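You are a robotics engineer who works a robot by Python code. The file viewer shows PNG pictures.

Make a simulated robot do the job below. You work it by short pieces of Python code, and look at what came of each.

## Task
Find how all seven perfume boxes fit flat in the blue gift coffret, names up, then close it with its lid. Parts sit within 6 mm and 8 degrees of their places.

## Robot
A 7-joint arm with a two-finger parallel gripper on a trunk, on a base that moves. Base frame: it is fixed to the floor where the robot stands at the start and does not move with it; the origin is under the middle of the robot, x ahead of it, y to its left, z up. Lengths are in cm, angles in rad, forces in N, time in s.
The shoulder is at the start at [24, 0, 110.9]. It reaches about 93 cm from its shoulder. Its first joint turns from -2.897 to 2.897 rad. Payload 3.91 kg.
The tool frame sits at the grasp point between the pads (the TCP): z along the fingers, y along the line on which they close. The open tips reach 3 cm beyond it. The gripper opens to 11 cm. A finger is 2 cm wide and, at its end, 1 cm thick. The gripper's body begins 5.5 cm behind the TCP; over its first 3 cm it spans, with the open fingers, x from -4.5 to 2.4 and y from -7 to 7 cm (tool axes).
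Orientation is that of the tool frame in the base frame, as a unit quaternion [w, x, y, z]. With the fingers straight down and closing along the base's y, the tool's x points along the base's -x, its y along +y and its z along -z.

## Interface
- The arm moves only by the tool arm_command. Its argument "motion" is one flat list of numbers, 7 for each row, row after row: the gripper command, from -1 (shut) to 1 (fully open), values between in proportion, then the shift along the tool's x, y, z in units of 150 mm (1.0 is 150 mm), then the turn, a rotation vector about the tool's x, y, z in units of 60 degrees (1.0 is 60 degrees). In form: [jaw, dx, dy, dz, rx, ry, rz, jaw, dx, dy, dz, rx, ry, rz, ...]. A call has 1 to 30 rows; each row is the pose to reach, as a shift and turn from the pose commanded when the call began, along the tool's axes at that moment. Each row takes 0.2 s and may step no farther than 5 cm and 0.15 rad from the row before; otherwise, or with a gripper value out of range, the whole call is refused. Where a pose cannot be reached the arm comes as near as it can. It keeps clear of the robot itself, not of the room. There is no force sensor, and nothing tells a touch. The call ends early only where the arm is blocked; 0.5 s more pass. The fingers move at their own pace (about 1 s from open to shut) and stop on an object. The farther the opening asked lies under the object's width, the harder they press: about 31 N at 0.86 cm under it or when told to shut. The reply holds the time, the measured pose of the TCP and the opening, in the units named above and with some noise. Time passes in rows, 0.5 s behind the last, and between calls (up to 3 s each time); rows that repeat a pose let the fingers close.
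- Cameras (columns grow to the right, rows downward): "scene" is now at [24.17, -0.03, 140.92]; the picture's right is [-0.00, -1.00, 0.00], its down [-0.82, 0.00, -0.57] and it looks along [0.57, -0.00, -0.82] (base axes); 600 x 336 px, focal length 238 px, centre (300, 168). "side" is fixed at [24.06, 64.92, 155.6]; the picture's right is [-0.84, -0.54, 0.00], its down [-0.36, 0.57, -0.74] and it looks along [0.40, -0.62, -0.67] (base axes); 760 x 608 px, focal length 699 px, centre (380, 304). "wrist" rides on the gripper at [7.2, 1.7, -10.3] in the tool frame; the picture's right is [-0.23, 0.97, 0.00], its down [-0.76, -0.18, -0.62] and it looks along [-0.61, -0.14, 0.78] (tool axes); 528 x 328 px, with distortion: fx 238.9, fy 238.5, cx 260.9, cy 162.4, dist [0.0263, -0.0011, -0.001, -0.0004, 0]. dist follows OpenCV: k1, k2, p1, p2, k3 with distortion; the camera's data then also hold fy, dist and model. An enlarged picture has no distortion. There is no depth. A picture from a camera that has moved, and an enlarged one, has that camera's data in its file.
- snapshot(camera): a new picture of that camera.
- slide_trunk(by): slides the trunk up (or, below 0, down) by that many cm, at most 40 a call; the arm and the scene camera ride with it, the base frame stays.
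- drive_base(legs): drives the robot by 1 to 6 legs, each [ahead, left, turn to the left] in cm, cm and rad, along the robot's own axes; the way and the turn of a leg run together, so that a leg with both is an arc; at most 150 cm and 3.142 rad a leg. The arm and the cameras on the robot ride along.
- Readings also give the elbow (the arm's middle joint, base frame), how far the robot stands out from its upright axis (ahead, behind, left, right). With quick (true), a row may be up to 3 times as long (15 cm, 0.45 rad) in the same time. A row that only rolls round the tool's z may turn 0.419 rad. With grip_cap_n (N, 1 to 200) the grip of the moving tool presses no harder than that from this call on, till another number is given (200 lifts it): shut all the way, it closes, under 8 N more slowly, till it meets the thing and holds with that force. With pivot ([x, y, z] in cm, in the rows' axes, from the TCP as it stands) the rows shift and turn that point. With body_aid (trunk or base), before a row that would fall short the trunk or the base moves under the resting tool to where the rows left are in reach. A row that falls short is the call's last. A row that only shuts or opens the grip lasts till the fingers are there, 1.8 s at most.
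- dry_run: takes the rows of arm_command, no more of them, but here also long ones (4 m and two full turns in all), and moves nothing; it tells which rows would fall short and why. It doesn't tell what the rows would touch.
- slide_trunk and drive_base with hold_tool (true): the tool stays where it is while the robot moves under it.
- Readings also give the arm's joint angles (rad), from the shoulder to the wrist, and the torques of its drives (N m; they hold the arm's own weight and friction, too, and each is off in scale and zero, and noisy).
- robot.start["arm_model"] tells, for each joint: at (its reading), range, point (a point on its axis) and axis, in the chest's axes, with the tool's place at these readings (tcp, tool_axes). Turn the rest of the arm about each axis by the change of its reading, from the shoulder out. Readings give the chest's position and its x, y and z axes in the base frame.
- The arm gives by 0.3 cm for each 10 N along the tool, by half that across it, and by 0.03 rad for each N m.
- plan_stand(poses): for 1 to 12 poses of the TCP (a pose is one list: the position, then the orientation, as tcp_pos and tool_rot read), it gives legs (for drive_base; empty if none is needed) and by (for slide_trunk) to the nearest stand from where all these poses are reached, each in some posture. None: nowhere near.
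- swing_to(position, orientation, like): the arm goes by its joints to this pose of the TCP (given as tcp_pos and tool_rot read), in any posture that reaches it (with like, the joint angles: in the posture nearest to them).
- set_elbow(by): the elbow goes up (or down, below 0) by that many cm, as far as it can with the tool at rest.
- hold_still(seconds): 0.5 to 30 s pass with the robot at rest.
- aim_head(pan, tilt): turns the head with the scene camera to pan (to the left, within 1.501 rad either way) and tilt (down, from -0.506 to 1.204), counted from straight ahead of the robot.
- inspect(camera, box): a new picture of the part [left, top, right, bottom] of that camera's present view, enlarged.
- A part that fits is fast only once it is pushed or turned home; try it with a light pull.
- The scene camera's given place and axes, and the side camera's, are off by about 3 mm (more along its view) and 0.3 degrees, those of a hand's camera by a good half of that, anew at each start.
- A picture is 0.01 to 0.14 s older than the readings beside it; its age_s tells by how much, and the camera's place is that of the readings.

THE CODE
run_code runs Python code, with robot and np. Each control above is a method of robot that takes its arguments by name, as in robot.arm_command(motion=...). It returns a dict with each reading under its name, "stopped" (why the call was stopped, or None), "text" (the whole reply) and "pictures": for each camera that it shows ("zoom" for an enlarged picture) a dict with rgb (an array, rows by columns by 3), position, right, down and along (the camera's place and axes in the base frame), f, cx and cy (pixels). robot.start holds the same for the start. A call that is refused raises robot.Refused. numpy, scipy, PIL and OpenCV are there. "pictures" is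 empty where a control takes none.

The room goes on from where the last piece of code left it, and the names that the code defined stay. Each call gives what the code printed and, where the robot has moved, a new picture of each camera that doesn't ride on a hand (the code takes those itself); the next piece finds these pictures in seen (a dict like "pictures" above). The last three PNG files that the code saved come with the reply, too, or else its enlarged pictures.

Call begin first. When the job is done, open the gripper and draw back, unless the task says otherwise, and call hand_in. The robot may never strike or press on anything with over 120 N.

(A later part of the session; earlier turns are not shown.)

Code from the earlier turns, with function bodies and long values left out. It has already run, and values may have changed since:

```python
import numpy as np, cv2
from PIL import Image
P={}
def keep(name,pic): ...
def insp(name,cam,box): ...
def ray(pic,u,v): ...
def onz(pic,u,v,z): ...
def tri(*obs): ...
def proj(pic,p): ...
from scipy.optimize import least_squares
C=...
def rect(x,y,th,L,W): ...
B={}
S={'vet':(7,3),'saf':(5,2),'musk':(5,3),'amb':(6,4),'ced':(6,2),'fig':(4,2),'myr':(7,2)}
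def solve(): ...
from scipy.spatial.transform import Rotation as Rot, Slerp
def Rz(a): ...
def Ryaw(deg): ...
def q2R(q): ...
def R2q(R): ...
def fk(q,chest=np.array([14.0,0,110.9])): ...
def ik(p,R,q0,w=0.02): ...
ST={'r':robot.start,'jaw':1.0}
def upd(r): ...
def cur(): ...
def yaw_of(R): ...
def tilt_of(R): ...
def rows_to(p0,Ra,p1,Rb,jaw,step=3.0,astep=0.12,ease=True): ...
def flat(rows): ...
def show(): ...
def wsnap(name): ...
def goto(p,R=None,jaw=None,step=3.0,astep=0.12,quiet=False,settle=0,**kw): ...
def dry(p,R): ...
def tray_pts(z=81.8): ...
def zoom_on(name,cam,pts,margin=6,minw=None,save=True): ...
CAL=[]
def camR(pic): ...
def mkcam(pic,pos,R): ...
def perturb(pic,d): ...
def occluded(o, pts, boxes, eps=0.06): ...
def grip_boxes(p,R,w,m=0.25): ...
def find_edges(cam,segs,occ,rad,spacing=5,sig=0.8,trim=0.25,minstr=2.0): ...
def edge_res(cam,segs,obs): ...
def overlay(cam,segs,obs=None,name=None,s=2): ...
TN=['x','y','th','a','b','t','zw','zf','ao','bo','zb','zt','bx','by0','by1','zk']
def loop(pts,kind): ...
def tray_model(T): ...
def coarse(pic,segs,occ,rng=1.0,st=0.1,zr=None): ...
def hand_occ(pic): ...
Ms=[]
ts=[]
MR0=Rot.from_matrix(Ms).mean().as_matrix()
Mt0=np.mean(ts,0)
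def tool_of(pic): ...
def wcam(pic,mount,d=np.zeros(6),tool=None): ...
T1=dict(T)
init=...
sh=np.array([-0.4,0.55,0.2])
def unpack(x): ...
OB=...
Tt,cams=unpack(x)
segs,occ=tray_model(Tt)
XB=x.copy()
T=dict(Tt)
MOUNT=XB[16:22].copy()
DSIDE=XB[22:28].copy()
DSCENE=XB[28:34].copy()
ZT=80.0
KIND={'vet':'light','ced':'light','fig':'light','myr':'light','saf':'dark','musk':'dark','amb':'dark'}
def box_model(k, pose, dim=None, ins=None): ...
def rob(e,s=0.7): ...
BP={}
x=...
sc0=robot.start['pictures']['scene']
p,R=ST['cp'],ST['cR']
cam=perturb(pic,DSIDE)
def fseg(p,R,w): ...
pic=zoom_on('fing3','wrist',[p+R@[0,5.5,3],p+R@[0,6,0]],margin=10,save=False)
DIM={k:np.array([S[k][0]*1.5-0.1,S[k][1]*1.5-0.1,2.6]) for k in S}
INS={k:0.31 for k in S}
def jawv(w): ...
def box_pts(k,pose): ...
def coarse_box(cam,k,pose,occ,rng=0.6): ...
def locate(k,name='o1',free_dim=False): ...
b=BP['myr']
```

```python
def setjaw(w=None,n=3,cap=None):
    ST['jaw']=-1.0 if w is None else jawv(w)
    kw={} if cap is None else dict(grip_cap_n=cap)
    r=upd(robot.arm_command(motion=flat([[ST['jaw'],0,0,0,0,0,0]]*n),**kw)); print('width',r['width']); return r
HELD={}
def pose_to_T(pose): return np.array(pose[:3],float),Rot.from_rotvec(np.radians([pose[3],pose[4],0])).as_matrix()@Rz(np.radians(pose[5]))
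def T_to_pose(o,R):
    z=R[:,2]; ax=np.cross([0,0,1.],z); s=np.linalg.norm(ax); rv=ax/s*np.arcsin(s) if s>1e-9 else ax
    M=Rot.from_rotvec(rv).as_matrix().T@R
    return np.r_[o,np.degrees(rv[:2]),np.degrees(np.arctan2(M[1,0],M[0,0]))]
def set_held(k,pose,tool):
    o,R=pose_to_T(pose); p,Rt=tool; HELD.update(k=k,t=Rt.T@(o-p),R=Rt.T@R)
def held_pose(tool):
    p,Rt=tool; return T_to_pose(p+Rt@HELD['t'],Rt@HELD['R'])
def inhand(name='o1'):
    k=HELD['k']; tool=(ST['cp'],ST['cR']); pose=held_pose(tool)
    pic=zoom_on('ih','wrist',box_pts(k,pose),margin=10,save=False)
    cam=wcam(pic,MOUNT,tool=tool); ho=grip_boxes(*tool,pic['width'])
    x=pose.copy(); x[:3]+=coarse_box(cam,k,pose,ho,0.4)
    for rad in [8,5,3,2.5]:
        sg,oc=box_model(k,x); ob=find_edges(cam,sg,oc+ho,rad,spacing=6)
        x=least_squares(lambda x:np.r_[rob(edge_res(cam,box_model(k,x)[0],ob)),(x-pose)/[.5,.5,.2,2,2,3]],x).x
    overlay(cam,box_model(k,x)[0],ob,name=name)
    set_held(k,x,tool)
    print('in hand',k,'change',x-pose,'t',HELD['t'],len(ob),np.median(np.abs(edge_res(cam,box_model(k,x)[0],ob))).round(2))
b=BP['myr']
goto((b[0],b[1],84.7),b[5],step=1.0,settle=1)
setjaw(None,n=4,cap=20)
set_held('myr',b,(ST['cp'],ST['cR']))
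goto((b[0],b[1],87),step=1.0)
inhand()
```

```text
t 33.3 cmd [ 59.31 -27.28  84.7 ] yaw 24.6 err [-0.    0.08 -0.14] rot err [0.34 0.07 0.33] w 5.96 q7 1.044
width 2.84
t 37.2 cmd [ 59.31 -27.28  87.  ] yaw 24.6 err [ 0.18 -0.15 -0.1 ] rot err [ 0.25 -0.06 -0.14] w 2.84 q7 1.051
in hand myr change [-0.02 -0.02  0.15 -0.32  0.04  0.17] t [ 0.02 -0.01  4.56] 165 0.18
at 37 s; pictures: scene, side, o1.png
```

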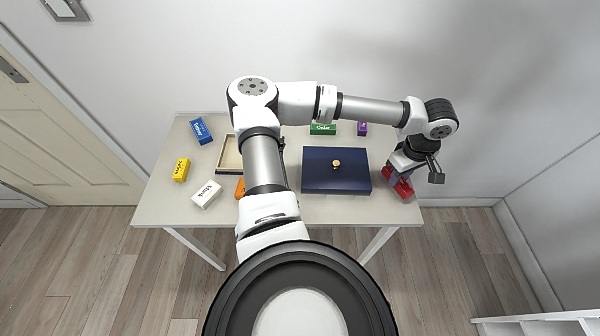

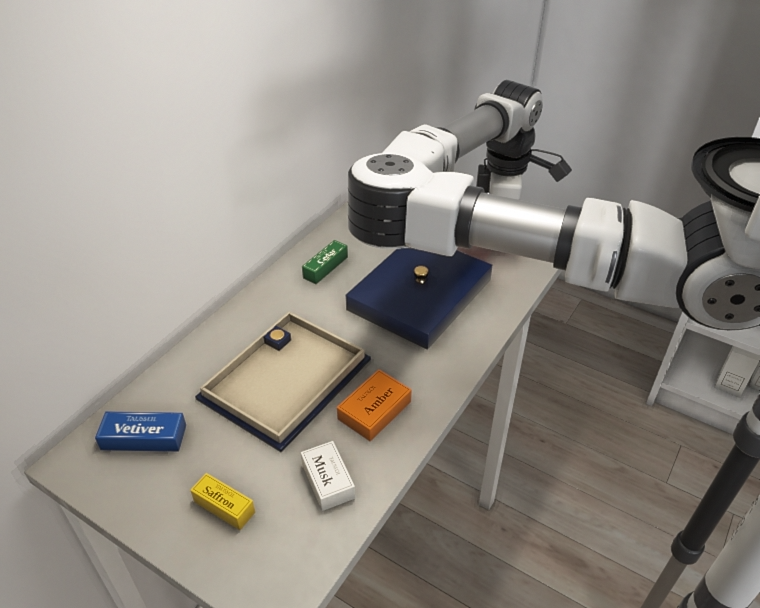

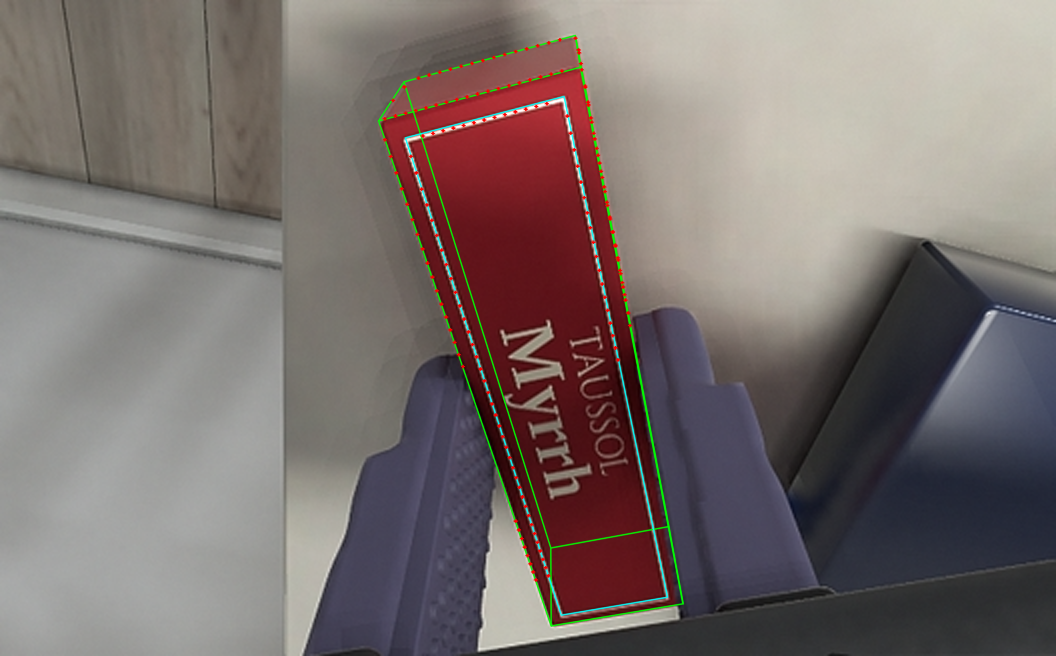

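```python
def grip_boxes(p,R,w,m=0.12):
    out=[]
    for s in(1,-1):
        out.append((p+R@np.array([0,s*(w/2+0.55),1.5]),R,(1+m,0.55+m/2,1.5+m)))
        out.append((p+R@np.array([0,s*(w/2+0.9),-2.3]),R,(1.15+m,0.9+m/2,3.2)))
    out.append((p+R@np.array([-1.05,0,-9.5]),R,(3.45,7.3,4)))
    return out
PLACED={}   # poses in tray frame
TGT={'myr':(1.53,-7.52,0),'vet':(1.5,-0.77,90),'saf':(5.265,0.73,90),'musk':(3.03,6.75,0),'amb':(-3.765,4.53,90),'ced':(-5.28,-4.5,90),'fig':(-2.27,-3.0,90)}
def t2w(q,T_=None):
    T_=T_ or T; q=np.array(q,float); o,R=pose_to_T(q); Rt=Rz(np.radians(T_['th']))
    return T_to_pose(Rt@o+[T_['x'],T_['y'],T_['zf']],Rt@R)
def w2t(q,T_=None):
    T_=T_ or T; o,R=pose_to_T(q); Rt=Rz(np.radians(T_['th']))
    return T_to_pose(Rt.T@(o-[T_['x'],T_['y'],T_['zf']]),Rt.T@R)
def static_model(T_=None,placed=None):
    T_=T_ or T; sg,oc=tray_model(T_)
    for k,q in (PLACED if placed is None else placed).items():
        s,o=box_model(k,t2w(q,T_)); sg=sg+s; oc=oc+o
    return sg,oc
def apply_d(tool,d): return tool[0]+d[:3],Rot.from_rotvec(np.radians(d[3:6])).as_matrix()@tool[1]
def servo_look(name='o1',wide=False,show=True):
    k=HELD['k']; tool=(ST['cp'],ST['cR']); pose=held_pose(tool)
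    r=robot.inspect(camera='wrist',box=[70,0,440,230]); pic=r['pictures']['zoom']; P['sv']=pic
    pic2=zoom_on('sv2','wrist',box_pts(k,pose),margin=22,save=False)
    ho=grip_boxes(*tool,ST['r']['width']); sg,oc=static_model()
    h0=held_pose(tool)
    x=np.zeros(12)
    if wide: x[:3]=-coarse(wcam(pic,MOUNT,tool=tool),sg,oc+ho+box_model(k,pose)[1],0.6,0.05,zr=0.1)
    pics=[pic,pic2]
    for rad in [4,3,2,2]:
        obs=[]
        hs,hoc=box_model(k,h0+x[6:]); tl=apply_d(tool,x[:6])
        o,R=pose_to_T(h0+x[6:]); hw=T_to_pose(tl[0]+tl[1]@tool[1].T@(o-tool[0]),tl[1]@tool[1].T@R)
        for pc in pics:
            sc=pc['f']/pic['f']
            c1=wcam(pc,MOUNT,tool=tl); c0=wcam(pc,MOUNT,tool=tool)
            obs.append((find_edges(c1,sg,oc+grip_boxes(*tl,ST['r']['width'])+[(c,R_,np.array(h)+0.08) for c,R_,h in box_model(k,hw)[1]],rad*sc**.5,spacing=6),find_edges(c0,hs,hoc+ho,rad*sc**.5,spacing=6)))
        def f(x):
            r=[]; tl=apply_d(tool,x[:6]); hs=box_model(k,h0+x[6:])[0]
            for pc,(o1,o2) in zip(pics,obs):
                r+=[rob(edge_res(wcam(pc,MOUNT,tool=tl),sg,o1)),rob(edge_res(wcam(pc,MOUNT,tool=tool),hs,o2))]
            return np.r_[np.concatenate(r),x[:6]/[.2,.2,.1,.3,.3,.4],x[6:]/[.1,.1,.05,.5,.5,.5]]
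        x=least_squares(f,x).x
    set_held(k,h0+x[6:],tool); tl=apply_d(tool,x[:6]); q=w2t(held_pose(tl))
    ST['true']=tl
    c1=wcam(pic,MOUNT,tool=tl)
    print('tool true-cmd',x[:6],'| held change',x[6:],'| n',[len(o) for oo in obs for o in oo],'res',np.median(np.abs(edge_res(c1,sg,obs[0][0]))).round(2))
    tg=TGT[k]; dy=(q[5]-tg[2]+90)%180-90
    print(k,'in tray',q,'ERR x %.3f y %.3f yaw %.2f'%(q[0]-tg[0],q[1]-tg[1],dy))
    if show: overlay(c1,sg[8:12]+sg[:4]+sg[24:28]+box_model(k,held_pose(tl))[0],obs[0][0],name=name)
    return q
def aim(k,z,q=None,level=True):
    # tool pose that puts the held box at its target, z above the floor
    tg=TGT[k]; tool=(ST['cp'],ST['cR']); tl=ST.get('true') if q is not None else tool
    qq=w2t(held_pose(tl)); yaw=qq[5]+(tg[2]-qq[5]+90)%180-90 if q is not None else ST['yawgoal']
    o,R=pose_to_T(t2w([tg[0],tg[1],z,0,0,yaw]))
    Rt=R@HELD['R'].T; pt=o-Rt@HELD['t']
    # remove the known true-cmd offset
    dR=tl[1]@tool[1].T
    return pt-(tl[0]-tool[0]),dR.T@Rt
goto((b[0],b[1],94))
ST['yawgoal']=0
p,R=aim('myr',2.2); print(p,yaw_of(R))
goto((p[0],p[1],94),R)
goto(p,R,step=1.5,settle=1)
q=servo_look()
```

```text
t 39.2 cmd [ 59.31 -27.28  94.  ] yaw 24.6 err [ 0.02  0.09 -0.09] rot err [ 0.25 -0.06 -0.14] w 0.48 q7 1.058
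[73.06  8.19 87.5 ] -2.403190103131691
t 42.6 cmd [73.06  8.19 94.  ] yaw -2.4 err [ 0.11  0.15 -0.11] rot err [-0.16  0.06 -0.23] w 0.0 q7 2.447
t 44.5 cmd [73.06  8.19 87.5 ] yaw -2.4 err [ 0.01  0.04 -0.07] rot err [-0.05 -0.05 -0.12] w 0.0 q7 2.44
tool true-cmd [ 0.14  0.01  0.01 -0.09  0.04 -0.2 ] | held change [ 0.01 -0.01 -0.01  0.05  0.12  0.29] | n [142, 32, 139, 35] res 0.1
myr in tray [ 1.68 -7.52  2.2  -0.04  0.15  0.09] ERR x 0.148 y 0.004 yaw 0.09
at 45 s; pictures: scene, side, o1.png
```

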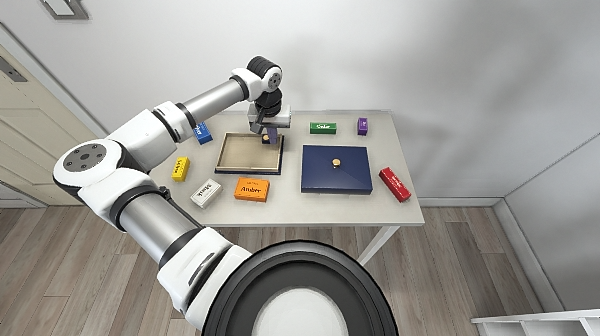

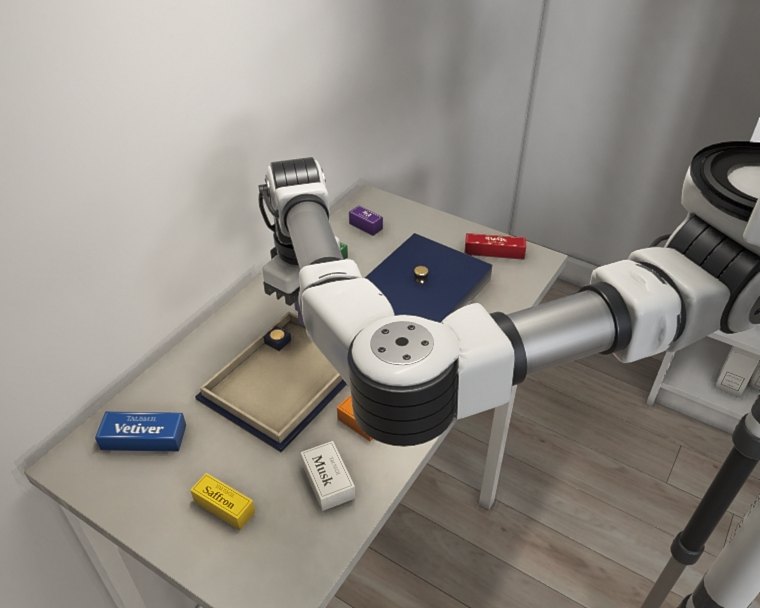

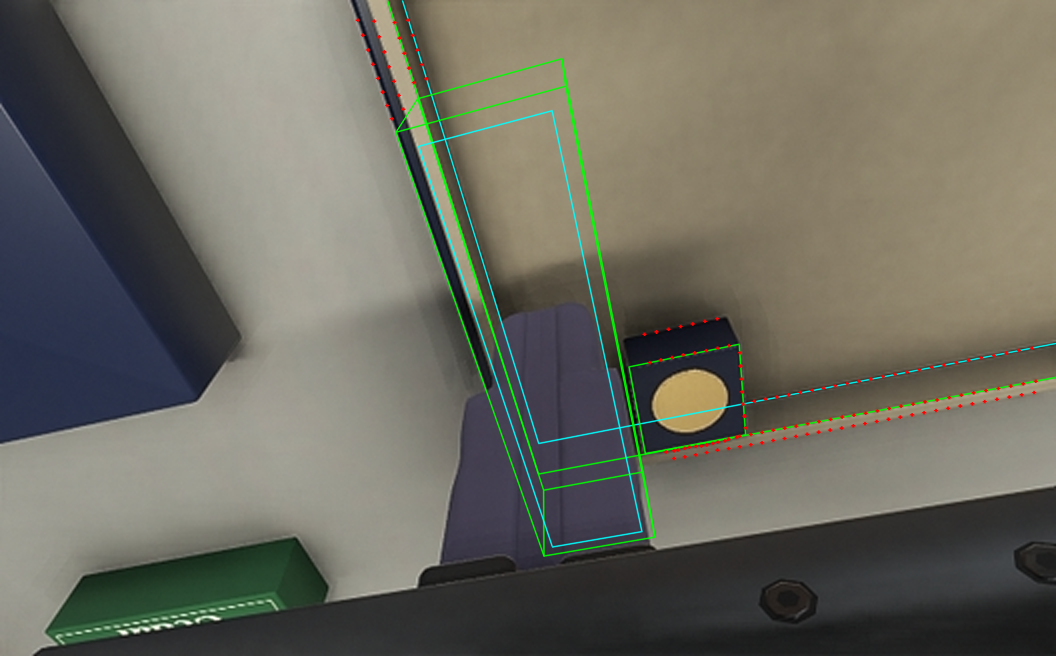

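```python
pic=zoom_on('m1','side',box_pts('myr',BP['myr']),margin=15,save=False)
overlay(perturb(pic,DSIDE),box_model('myr',BP['myr'])[0],name='o1',s=1.3)
p,R=ST['cp'],ST['cR']
goto((p[0],p[1],92),jaw=jawv(2.9))
p=ST['cp']
pic=zoom_on('f4','wrist',[p+R@[1,2.5,3],p+R@[-1,-2.5,3],p+R@[1,2.5,0]],margin=6,save=False)
overlay(wcam(pic,MOUNT,tool=(p,R)),fseg(p,R,ST['r']['width']),name='o2',s=2)
ST['scene']=robot.snapshot(camera='scene')['pictures']['scene']
pic=zoom_on('fing2','scene',[p+R@[0,-2,3],p+R@[0,2,-3]],margin=5,save=False)
Image.fromarray(cv2.resize(pic['rgb'],None,fx=2,fy=2,interpolation=cv2.INTER_CUBIC)).save('o3.png')
```

```text
t 45.5 cmd [73.06  8.19 92.  ] yaw -2.4 err [ 0.    0.01 -0.01] rot err [-0.05 -0.05 -0.12] w 2.9 q7 2.438
at 46 s; pictures: scene, side, o1.png, o2.png, o3.png
```

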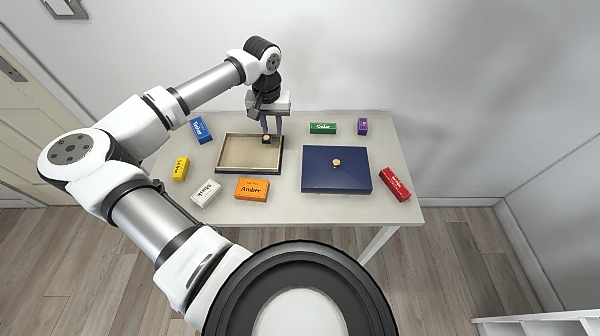

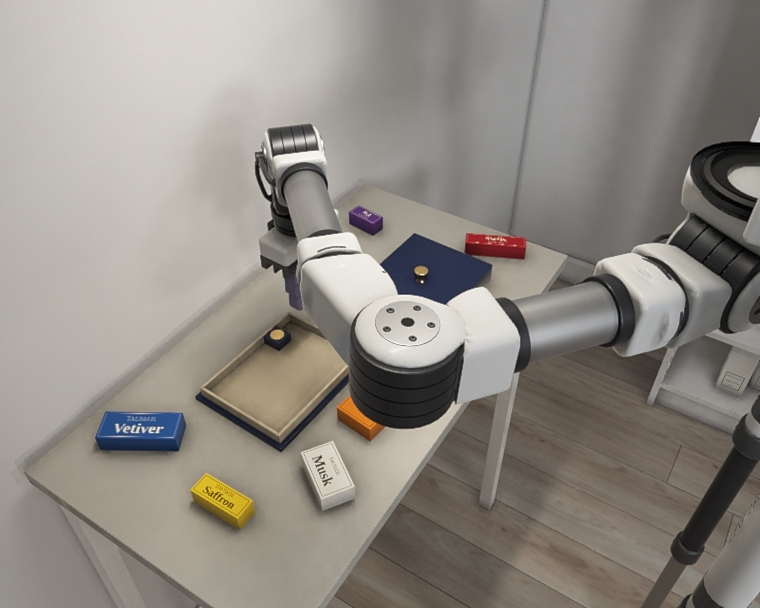

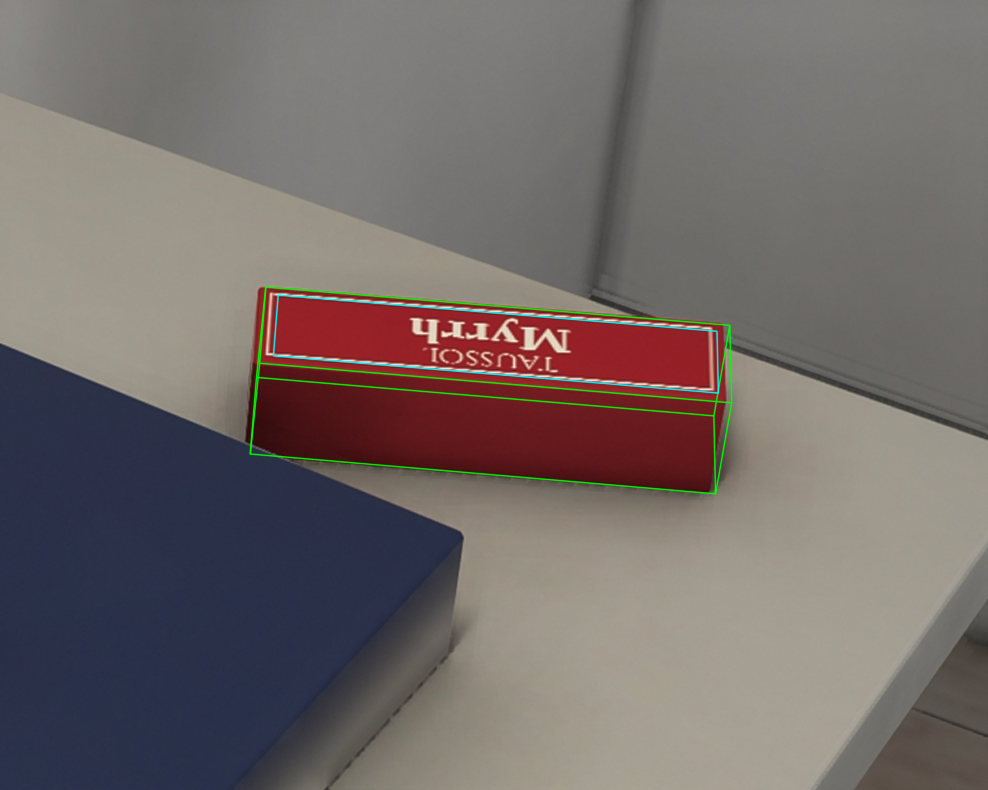

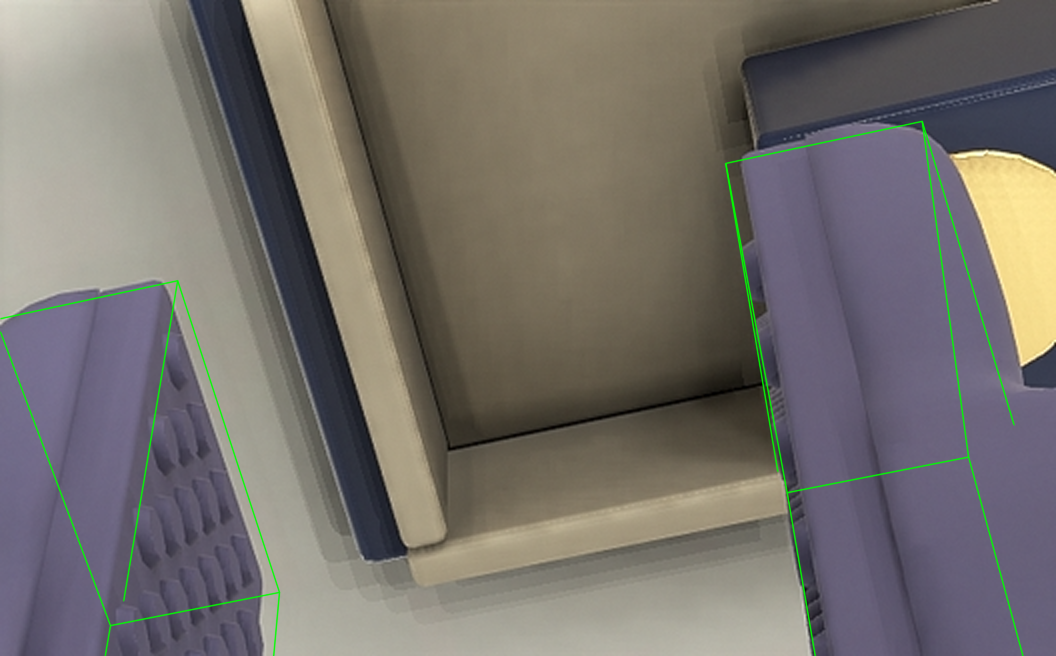

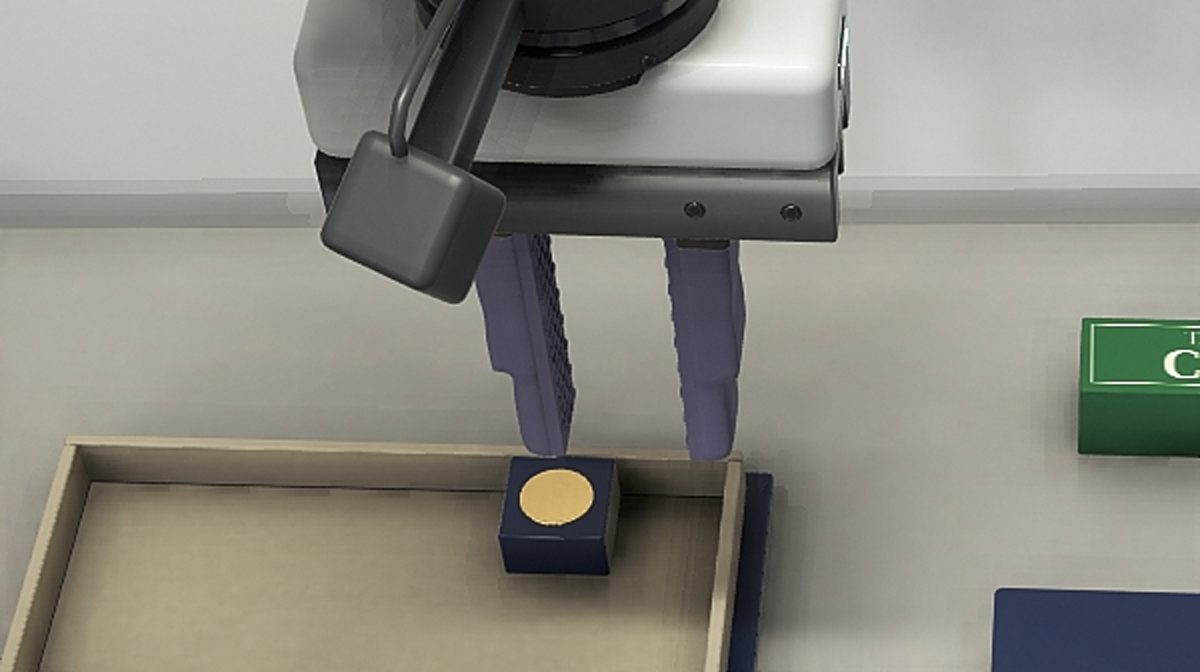

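```python
HELD.clear()
b=BP['myr']
goto((b[0],b[1],92),b[5],jaw=jawv(4.5))
goto((b[0],b[1],87),b[5],step=2,settle=1)
b=locate('myr')
goto((b[0],b[1],84.7),b[5],step=1.0,settle=1)
t0=ST['r']['time_s']; setjaw(None,n=2,cap=200); print(ST['r']['time_s']-t0, ST['r']['joint torques'])
set_held('myr',b,(ST['cp'],ST['cR']))
inhand()
goto((b[0],b[1],85.1),step=0.3); print(ST['r']['joint torques'])
inhand()
for i in range(3):
    r=upd(robot.hold_still(seconds=2)); print(r['width']); inhand()
```

```text
t 48.9 cmd [ 59.31 -27.28  92.  ] yaw 24.6 err [-0.12 -0.01 -0.11] rot err [ 0.05 -0.22 -0.03] w 4.49 q7 1.049
t 50.4 cmd [ 59.31 -27.28  87.  ] yaw 24.6 err [ 0.06 -0.01 -0.11] rot err [ 0.05 -0.22 -0.03] w 4.49 q7 1.051
myr fit [ 59.32 -27.15  80.06  25.    10.4    2.9    2.6    0.31] was [ 59.31 -27.28  79.99   0.     0.    24.63] 271 0.22
t 51.7 cmd [ 59.32 -27.15  84.7 ] yaw 25.0 err [ 0.09  0.01 -0.15] rot err [ 0.16 -0.2   0.07] w 4.49 q7 1.044
width 2.8
1.1999999999999957 [-0.83, 15.12, -7.39, -0.66, -0.09, 0.01, -0.2]
in hand myr change [-0.07 -0.04  0.04  0.03 -0.18 -0.05] t [ 0.08 -0.    4.6 ] 222 0.23
t 53.6 cmd [ 59.32 -27.15  85.1 ] yaw 25.0 err [ 0.15 -0.07 -0.04] rot err [ 0.02 -0.11  0.07] w 2.8 q7 1.044
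[-0.47, 16.06, -7.97, 0.18, -0.12, 0.01, -0.2]
in hand myr change [-0.01 -0.01  0.02 -0.21  0.09 -0.02] t [ 0.1  -0.01  4.58] 221 0.21
2.8
in hand myr change [-0.   -0.   -0.   -0.01  0.01 -0.  ] t [ 0.1  -0.01  4.58] 221 0.2
2.8
in hand myr change [-0.    0.   -0.   -0.    0.    0.01] t [ 0.1  -0.    4.58] 221 0.2
2.8
in hand myr change [ 0.  0. -0.  0. -0.  0.] t [ 0.1  -0.    4.58] 221 0.21
at 60 s; pictures: scene, side, o1.png
```

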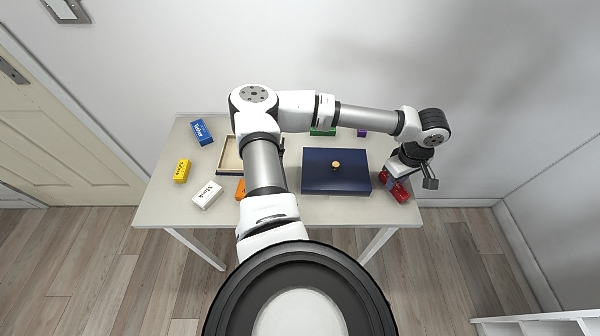

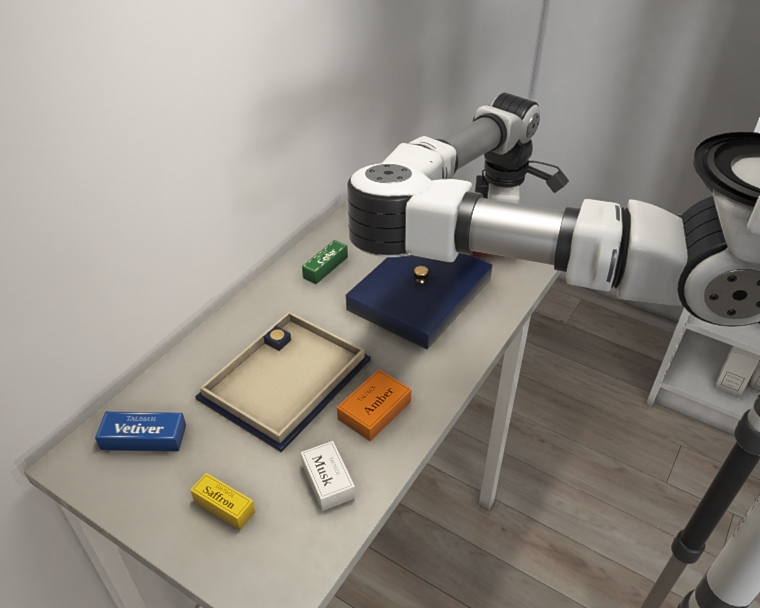

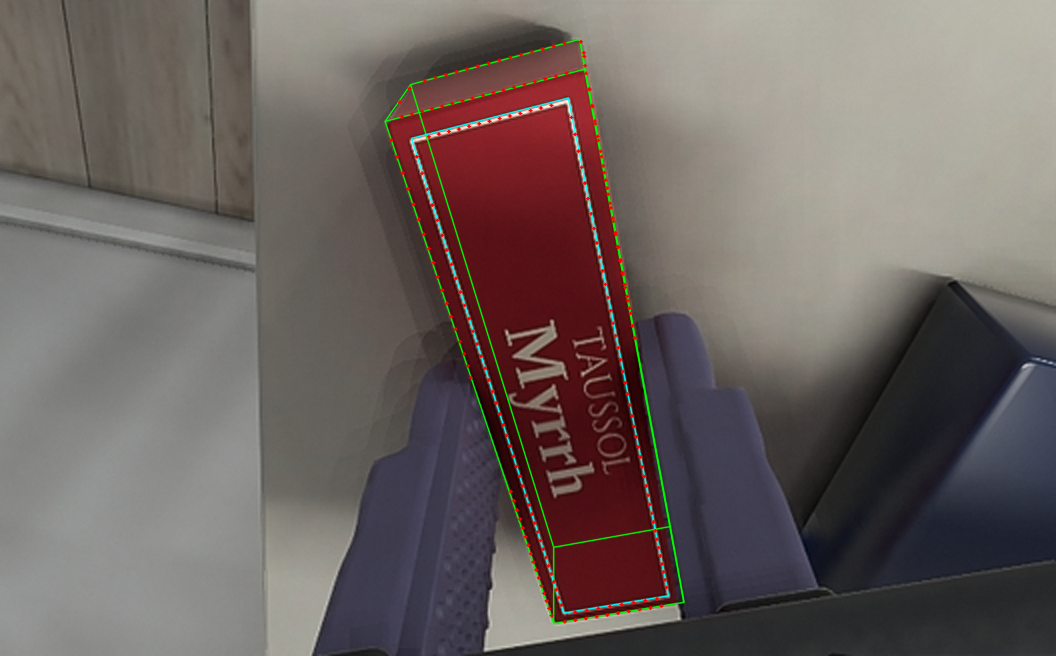

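```python
def chk():
    w=ST['r']['width']
    if abs(w-HELD['w'])>0.15: raise RuntimeError('grip changed %.2f'%w)
HELD['w']=2.8
b=BP['myr']; d=np.array([np.cos(np.radians(b[5])),np.sin(np.radians(b[5])),0]); p0=ST['cp'].copy()
for dp in [d*2,[0,0,0],[0,0,0.8],[0,0,0]]:
    goto(p0+dp,step=2); chk()
inhand()
goto(p0+[0,0,2],step=0.7); chk(); inhand()
goto(p0+[0,0,4.2],step=0.7); chk(); inhand()
```

```text
t 60.4 cmd [ 61.14 -26.3   85.1 ] yaw 25.0 err [ 0.03 -0.03 -0.1 ] rot err [ 0.02 -0.11  0.07] w 2.8 q7 1.098
t 61.1 cmd [ 59.32 -27.15  85.1 ] yaw 25.0 err [0.09 0.02 0.1 ] rot err [ 0.16 -0.2   0.07] w 2.8 q7 1.04
t 61.7 cmd [ 59.32 -27.15  85.9 ] yaw 25.0 err [ 0.16  0.04 -0.07] rot err [ 0.16 -0.2   0.07] w 2.8 q7 1.042
t 62.4 cmd [ 59.32 -27.15  85.1 ] yaw 25.0 err [ 0.16  0.18 -0.05] rot err [ 0.16 -0.2   0.07] w 2.8 q7 1.044
in hand myr change [ 0.   -0.    0.   -0.01  0.01 -0.01] t [ 0.1  -0.01  4.58] 218 0.21
t 63.7 cmd [ 59.32 -27.15  87.1 ] yaw 25.0 err [ 0.21 -0.01  0.02] rot err [ 0.16 -0.2   0.07] w 2.8 q7 1.042
in hand myr change [-0.01  0.    0.01  0.04  0.13 -0.01] t [ 0.11 -0.    4.56] 219 0.2
t 65.3 cmd [ 59.32 -27.15  89.3 ] yaw 25.0 err [ 0.09  0.12 -0.02] rot err [ 0.16 -0.2   0.07] w 2.8 q7 1.042
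in hand myr change [-0.    0.01  0.01  0.12  0.06  0.  ] t [0.11 0.01 4.56] 222 0.19
at 65 s; pictures: scene, side, o1.png
```

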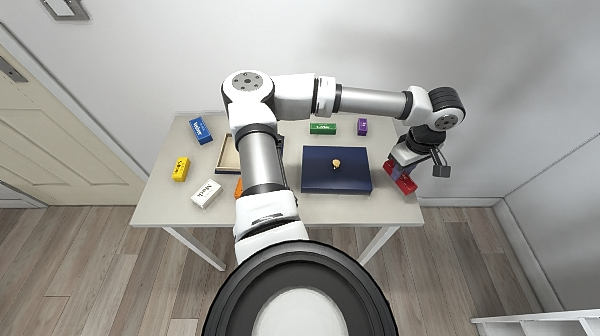

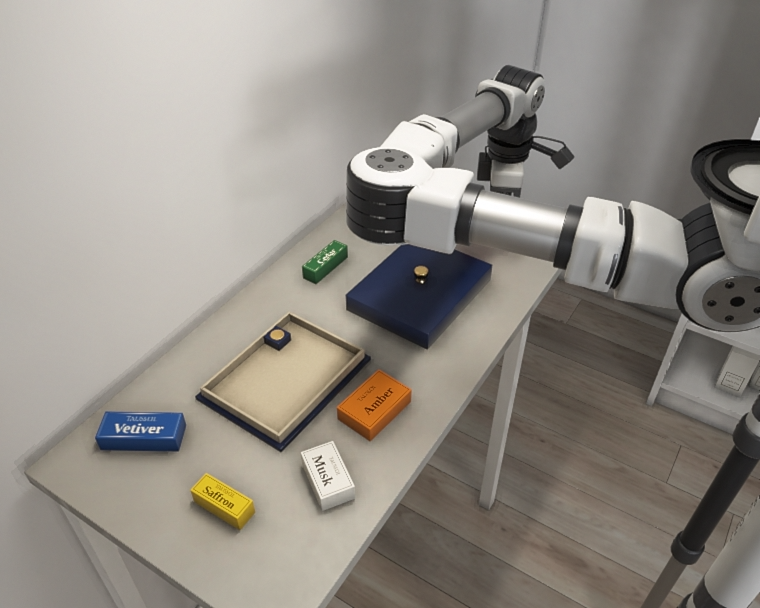

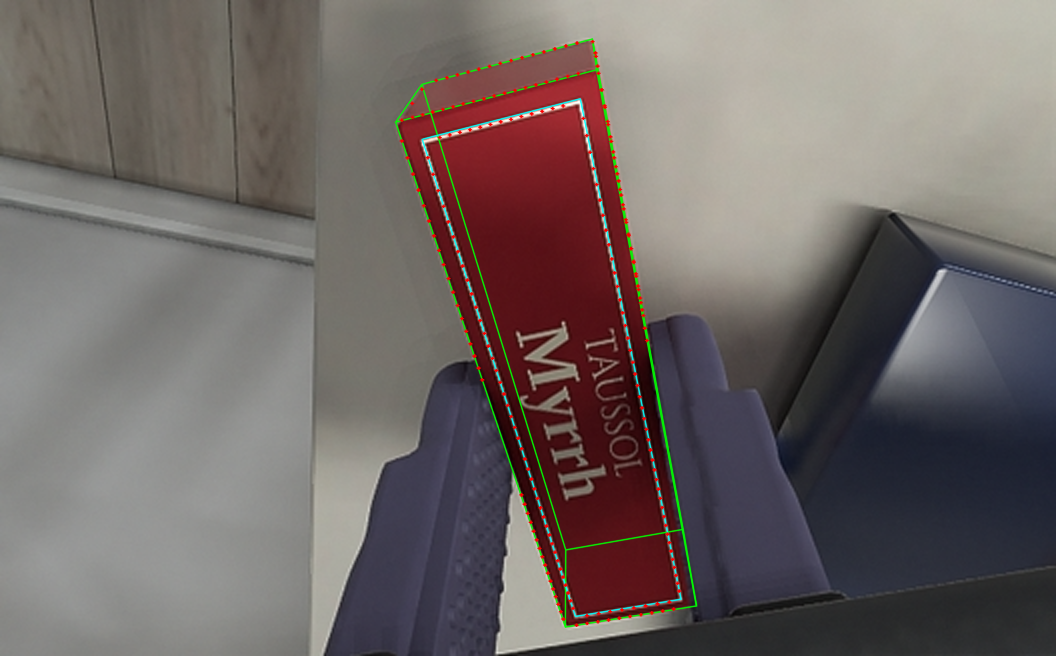

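```python
ST['yawgoal']=0
p,R=aim('myr',2.1)
goto((74,-22,89.3),R,step=1.5,astep=0.08); chk()
goto((p[0],p[1],89.3),R,step=1.8); chk()
goto(p,R,step=0.7,settle=1); chk()
q=servo_look()
```

```text
t 68.3 cmd [ 74.  -22.   89.3] yaw -2.1 err [ 0.    0.02 -0.02] rot err [-0.1   0.14 -0.14] w 2.8 q7 1.958
t 72.5 cmd [73.15  8.2  89.3 ] yaw -2.1 err [-0.12  0.05 -0.07] rot err [ 0.36  0.02 -0.03] w 2.8 q7 2.435
t 74.1 cmd [73.15  8.2  87.4 ] yaw -2.1 err [ 0.06 -0.09  0.12] rot err [ 0.36  0.02 -0.03] w 2.8 q7 2.433
tool true-cmd [ 0.14 -0.08  0.06 -0.01 -0.03 -0.24] | held change [ 0.   -0.01 -0.   -0.25  0.04  0.05] | n [97, 187, 94, 198] res 0.07
myr in tray [ 1.67 -7.6   2.16 -0.26  0.   -0.19] ERR x 0.144 y -0.083 yaw -0.19
at 74 s; pictures: scene, side, o1.png
```

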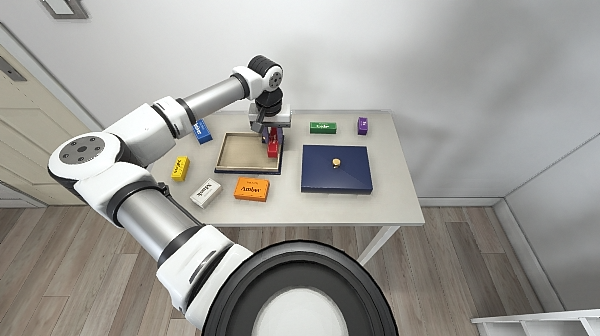

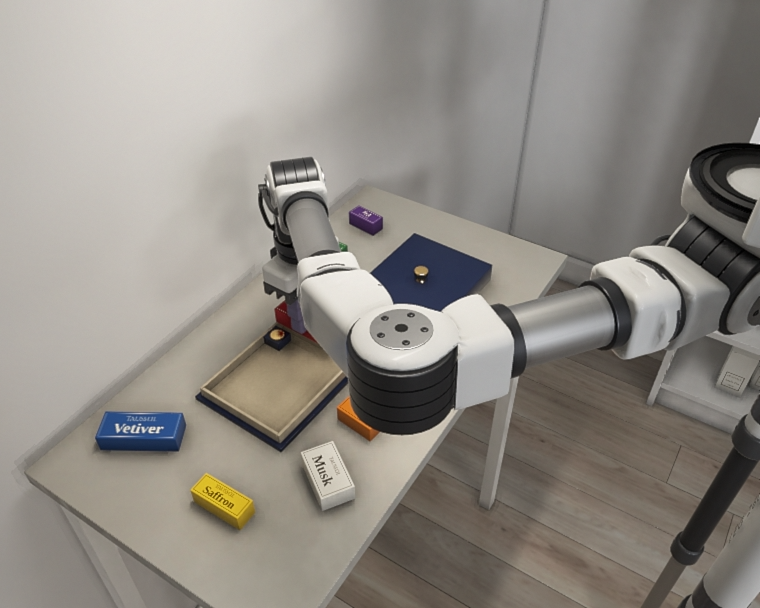

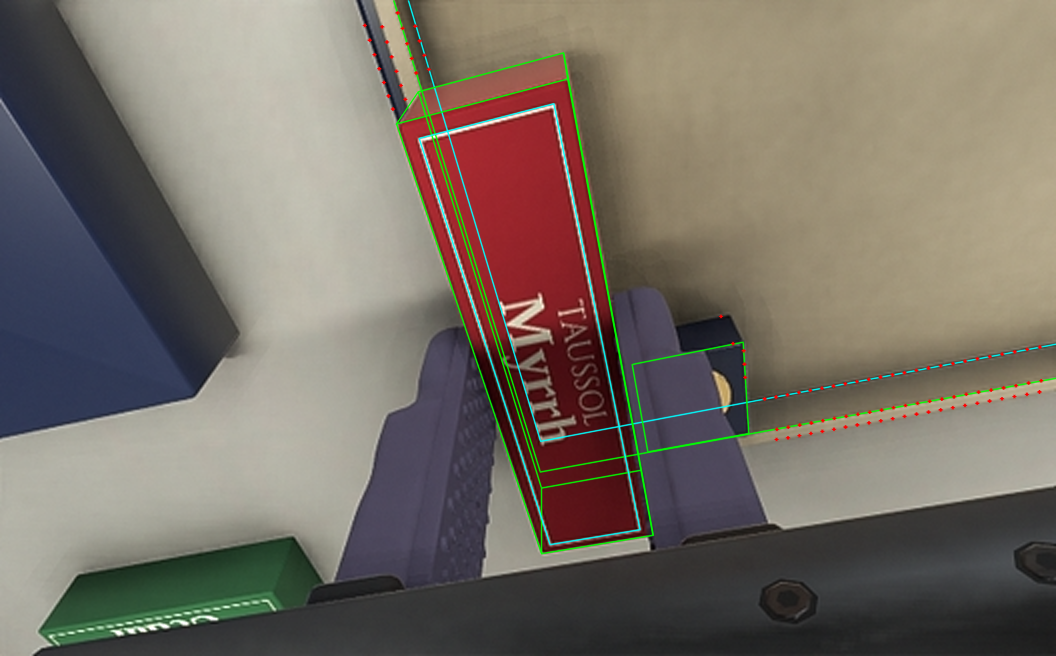

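```python
def corr(k,z,off=(0,0),look=True,rot=True):
    tg=TGT[k]; TGT[k]=(tg[0]+off[0],tg[1]+off[1],tg[2])
    p,R=aim(k,z,q=1); TGT[k]=tg
    if not rot: pass
    goto(p,R,step=0.4,settle=1); chk()
    if look: return servo_look()
q=corr('myr',1.8,off=(-0.2,0))
```

```text
t 74.8 cmd [72.81  8.28 87.04] yaw -2.0 err [-0.05 -0.09  0.04] rot err [ 0.1   0.03 -0.22] w 2.8 q7 2.429
tool true-cmd [ 0.14 -0.02  0.11 -0.27 -0.08 -0.47] | held change [-0.   -0.    0.01 -0.05  0.06  0.01] | n [117, 182, 112, 192] res 0.08
myr in tray [ 1.33 -7.48  1.86 -0.32 -0.01 -0.22] ERR x -0.198 y 0.037 yaw -0.22
at 75 s; pictures: scene, side, o1.png
```

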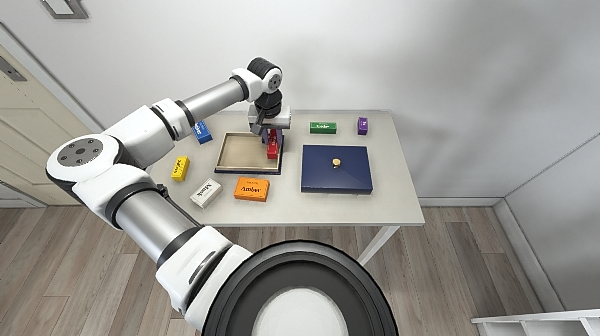

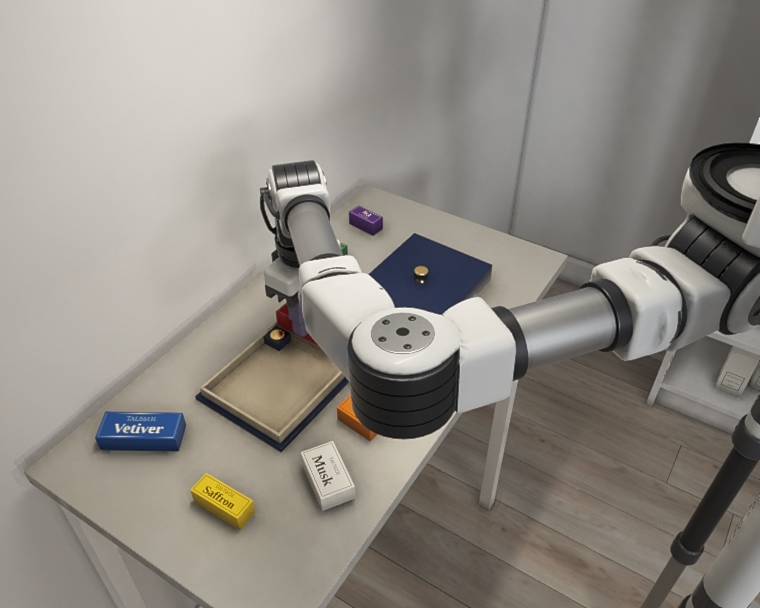

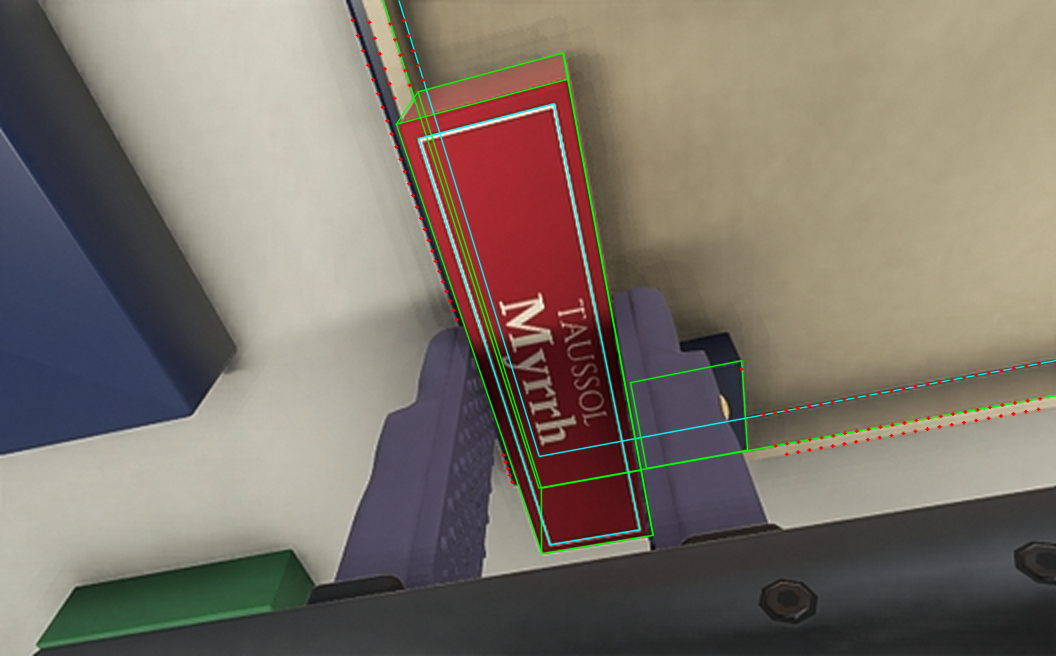

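```python
def down(dz,dxy=(0,0)):
    d=Rz(np.radians(T['th']))@np.array([dxy[0],dxy[1],-dz])
    goto(ST['cp']+d,step=0.3,settle=1); chk(); print(ST['r']['joint torques']); return servo_look()
q=down(0.75,(0,-0.01))
if abs(q[2]-1.1)<0.12 and abs(q[4])<0.8:
    q=down(0.7,(0.1,0))
```

```text
t 76.2 cmd [72.81  8.27 86.29] yaw -2.0 err [0.1  0.03 0.03] rot err [ 0.1   0.03 -0.22] w 2.8 q7 2.429
[-0.09, 16.43, -7.79, -1.19, -0.02, -0.07, -0.19]
tool true-cmd [ 0.1  -0.01  0.13 -0.31 -0.04 -0.5 ] | held change [-0.    0.    0.01 -0.02  0.06  0.03] | n [115, 187, 109, 197] res 0.1
myr in tray [ 1.28 -7.49  1.13 -0.38  0.08 -0.23] ERR x -0.249 y 0.031 yaw -0.23
t 77.5 cmd [72.91  8.26 85.59] yaw -2.0 err [ 0.07  0.02 -0.12] rot err [ 0.1   0.03 -0.22] w 2.8 q7 2.431
[-0.99, 16.66, -7.96, -0.46, 0.02, -0.08, -0.26]
tool true-cmd [ 0.14  0.04  0.02 -0.44  0.03 -0.38] | held change [ 0.    0.   -0.01  0.02 -0.08 -0.01] | n [138, 187, 135, 196] res 0.3
myr in tray [ 1.42 -7.45  0.31 -0.49  0.07 -0.12] ERR x -0.113 y 0.070 yaw -0.12
at 78 s; pictures: scene, side, o1.png
```

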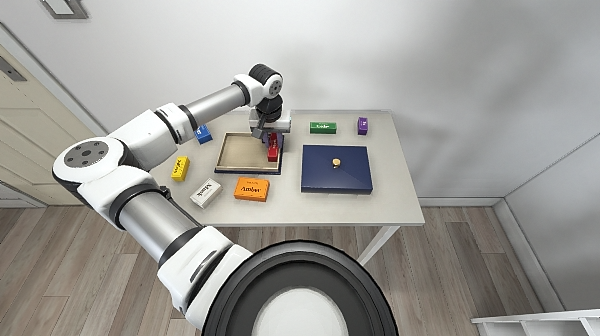

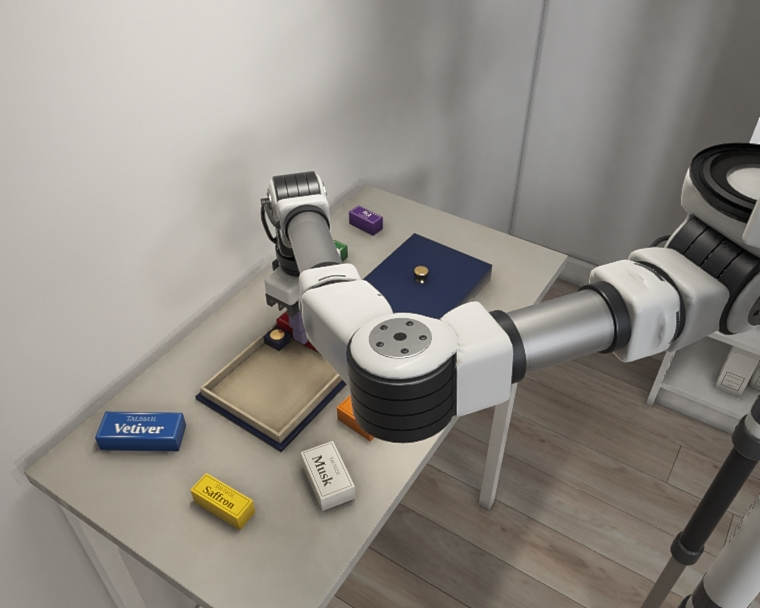

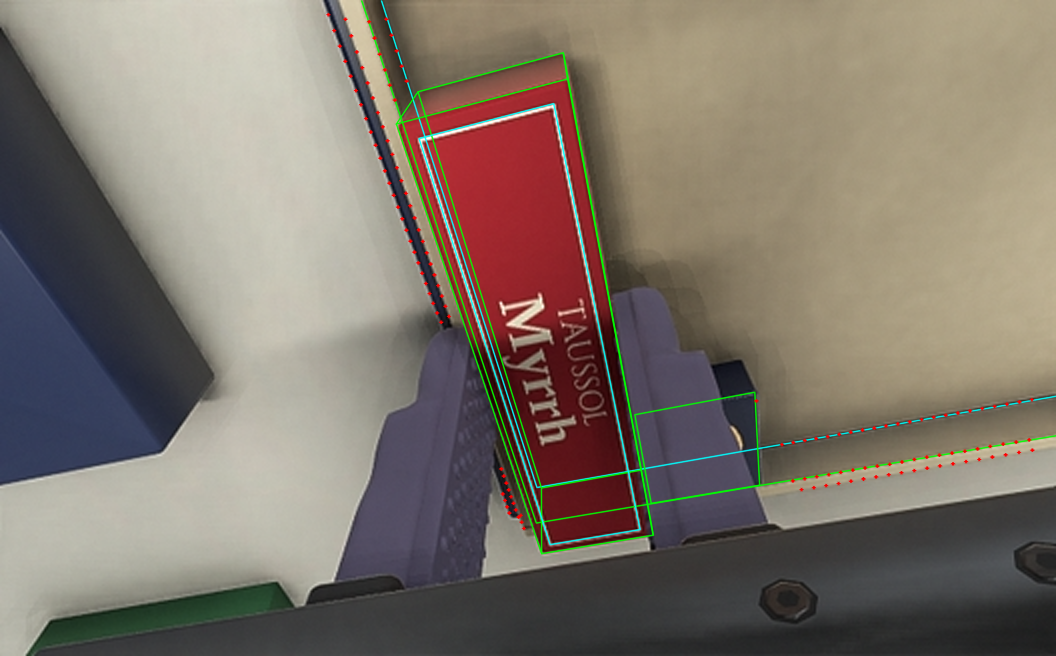

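```python
def survey(keys,name='o1',free_tray=False,box=[40,0,470,267]):
    # refit placed boxes against the tray in one wrist picture
    tool=(ST['cp'],ST['cR'])
    pic=robot.inspect(camera='wrist',box=box)['pictures']['zoom']; P['survey']=pic
    ho=grip_boxes(*tool,ST['r']['width'])
    def mod(x):
        pl={k:v.copy() for k,v in PLACED.items()}
        for i,k in enumerate(keys): pl[k][[0,1,5]]+=x[6+4*i:9+4*i]; pl[k][2]=x[9+4*i]
        return pl
    x=np.zeros(6+4*len(keys))
    for rad in [4,3,2,2]:
        sg,oc=static_model(placed=mod(x)); cam=wcam(pic,MOUNT,tool=apply_d(tool,x[:6]))
        ob=find_edges(cam,sg,oc+ho,rad,spacing=5)
        x=least_squares(lambda x:np.r_[rob(edge_res(wcam(pic,MOUNT,tool=apply_d(tool,x[:6])),static_model(placed=mod(x))[0],ob)),x[:6]/[.2,.2,.1,.3,.3,.4],x[6:]/np.tile([.3,.3,2,.05],len(keys))],x).x
    pl=mod(x); sg,oc=static_model(placed=pl); cam=wcam(pic,MOUNT,tool=apply_d(tool,x[:6]))
    print('tool true-cmd',x[:6],len(ob),np.median(np.abs(edge_res(cam,sg,ob))).round(2))
    for k in keys:
        print(k,pl[k],'target',TGT[k]); PLACED[k]=pl[k].copy(); PLACED[k][2]=0
    overlay(cam,[],ob,name=name)
def release(k,q,extra=0.9):
    setjaw(HELD['w']+0.1+extra,n=2)
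    PLACED[k]=np.array([q[0],q[1],0,0,0,q[5]]); HELD.clear()
    goto(ST['cp']+[0,0,2.5],step=0.8)
q=down(0.23,(0.12,-0.08))
release('myr',q)
goto((70,11,91),-2,jaw=1,settle=1)
survey(['myr'])
```

```text
t 78.0 cmd [73.02  8.18 85.36] yaw -2.0 err [-0.02  0.05  0.08] rot err [ 0.1   0.03 -0.22] w 2.8 q7 2.431
[-0.73, 16.42, -7.93, -0.93, -0.09, -0.12, -0.17]
tool true-cmd [ 0.17 -0.    0.08 -0.4   0.03 -0.34] | held change [ 0.    0.01 -0.    0.11 -0.02  0.  ] | n [142, 187, 135, 197] res 0.26
myr in tray [ 1.57 -7.56  0.14 -0.34  0.06 -0.08] ERR x 0.045 y -0.040 yaw -0.08
width 3.82
t 80.5 cmd [73.02  8.18 87.86] yaw -2.0 err [ 0.12 -0.14 -0.07] rot err [ 0.1   0.03 -0.22] w 3.82 q7 2.433
t 81.7 cmd [70. 11. 91.] yaw -2.0 err [ 0.05 -0.08  0.1 ] rot err [ 0.35  0.22 -0.18] w 10.99 q7 2.457
tool true-cmd [ 0.18 -0.01  0.03  0.22  0.12 -0.28] 415 0.17
myr [ 1.6  -7.53  0.03  0.    0.   -0.22] target (1.53, -7.52, 0)
at 82 s; pictures: scene, side, o1.png
```

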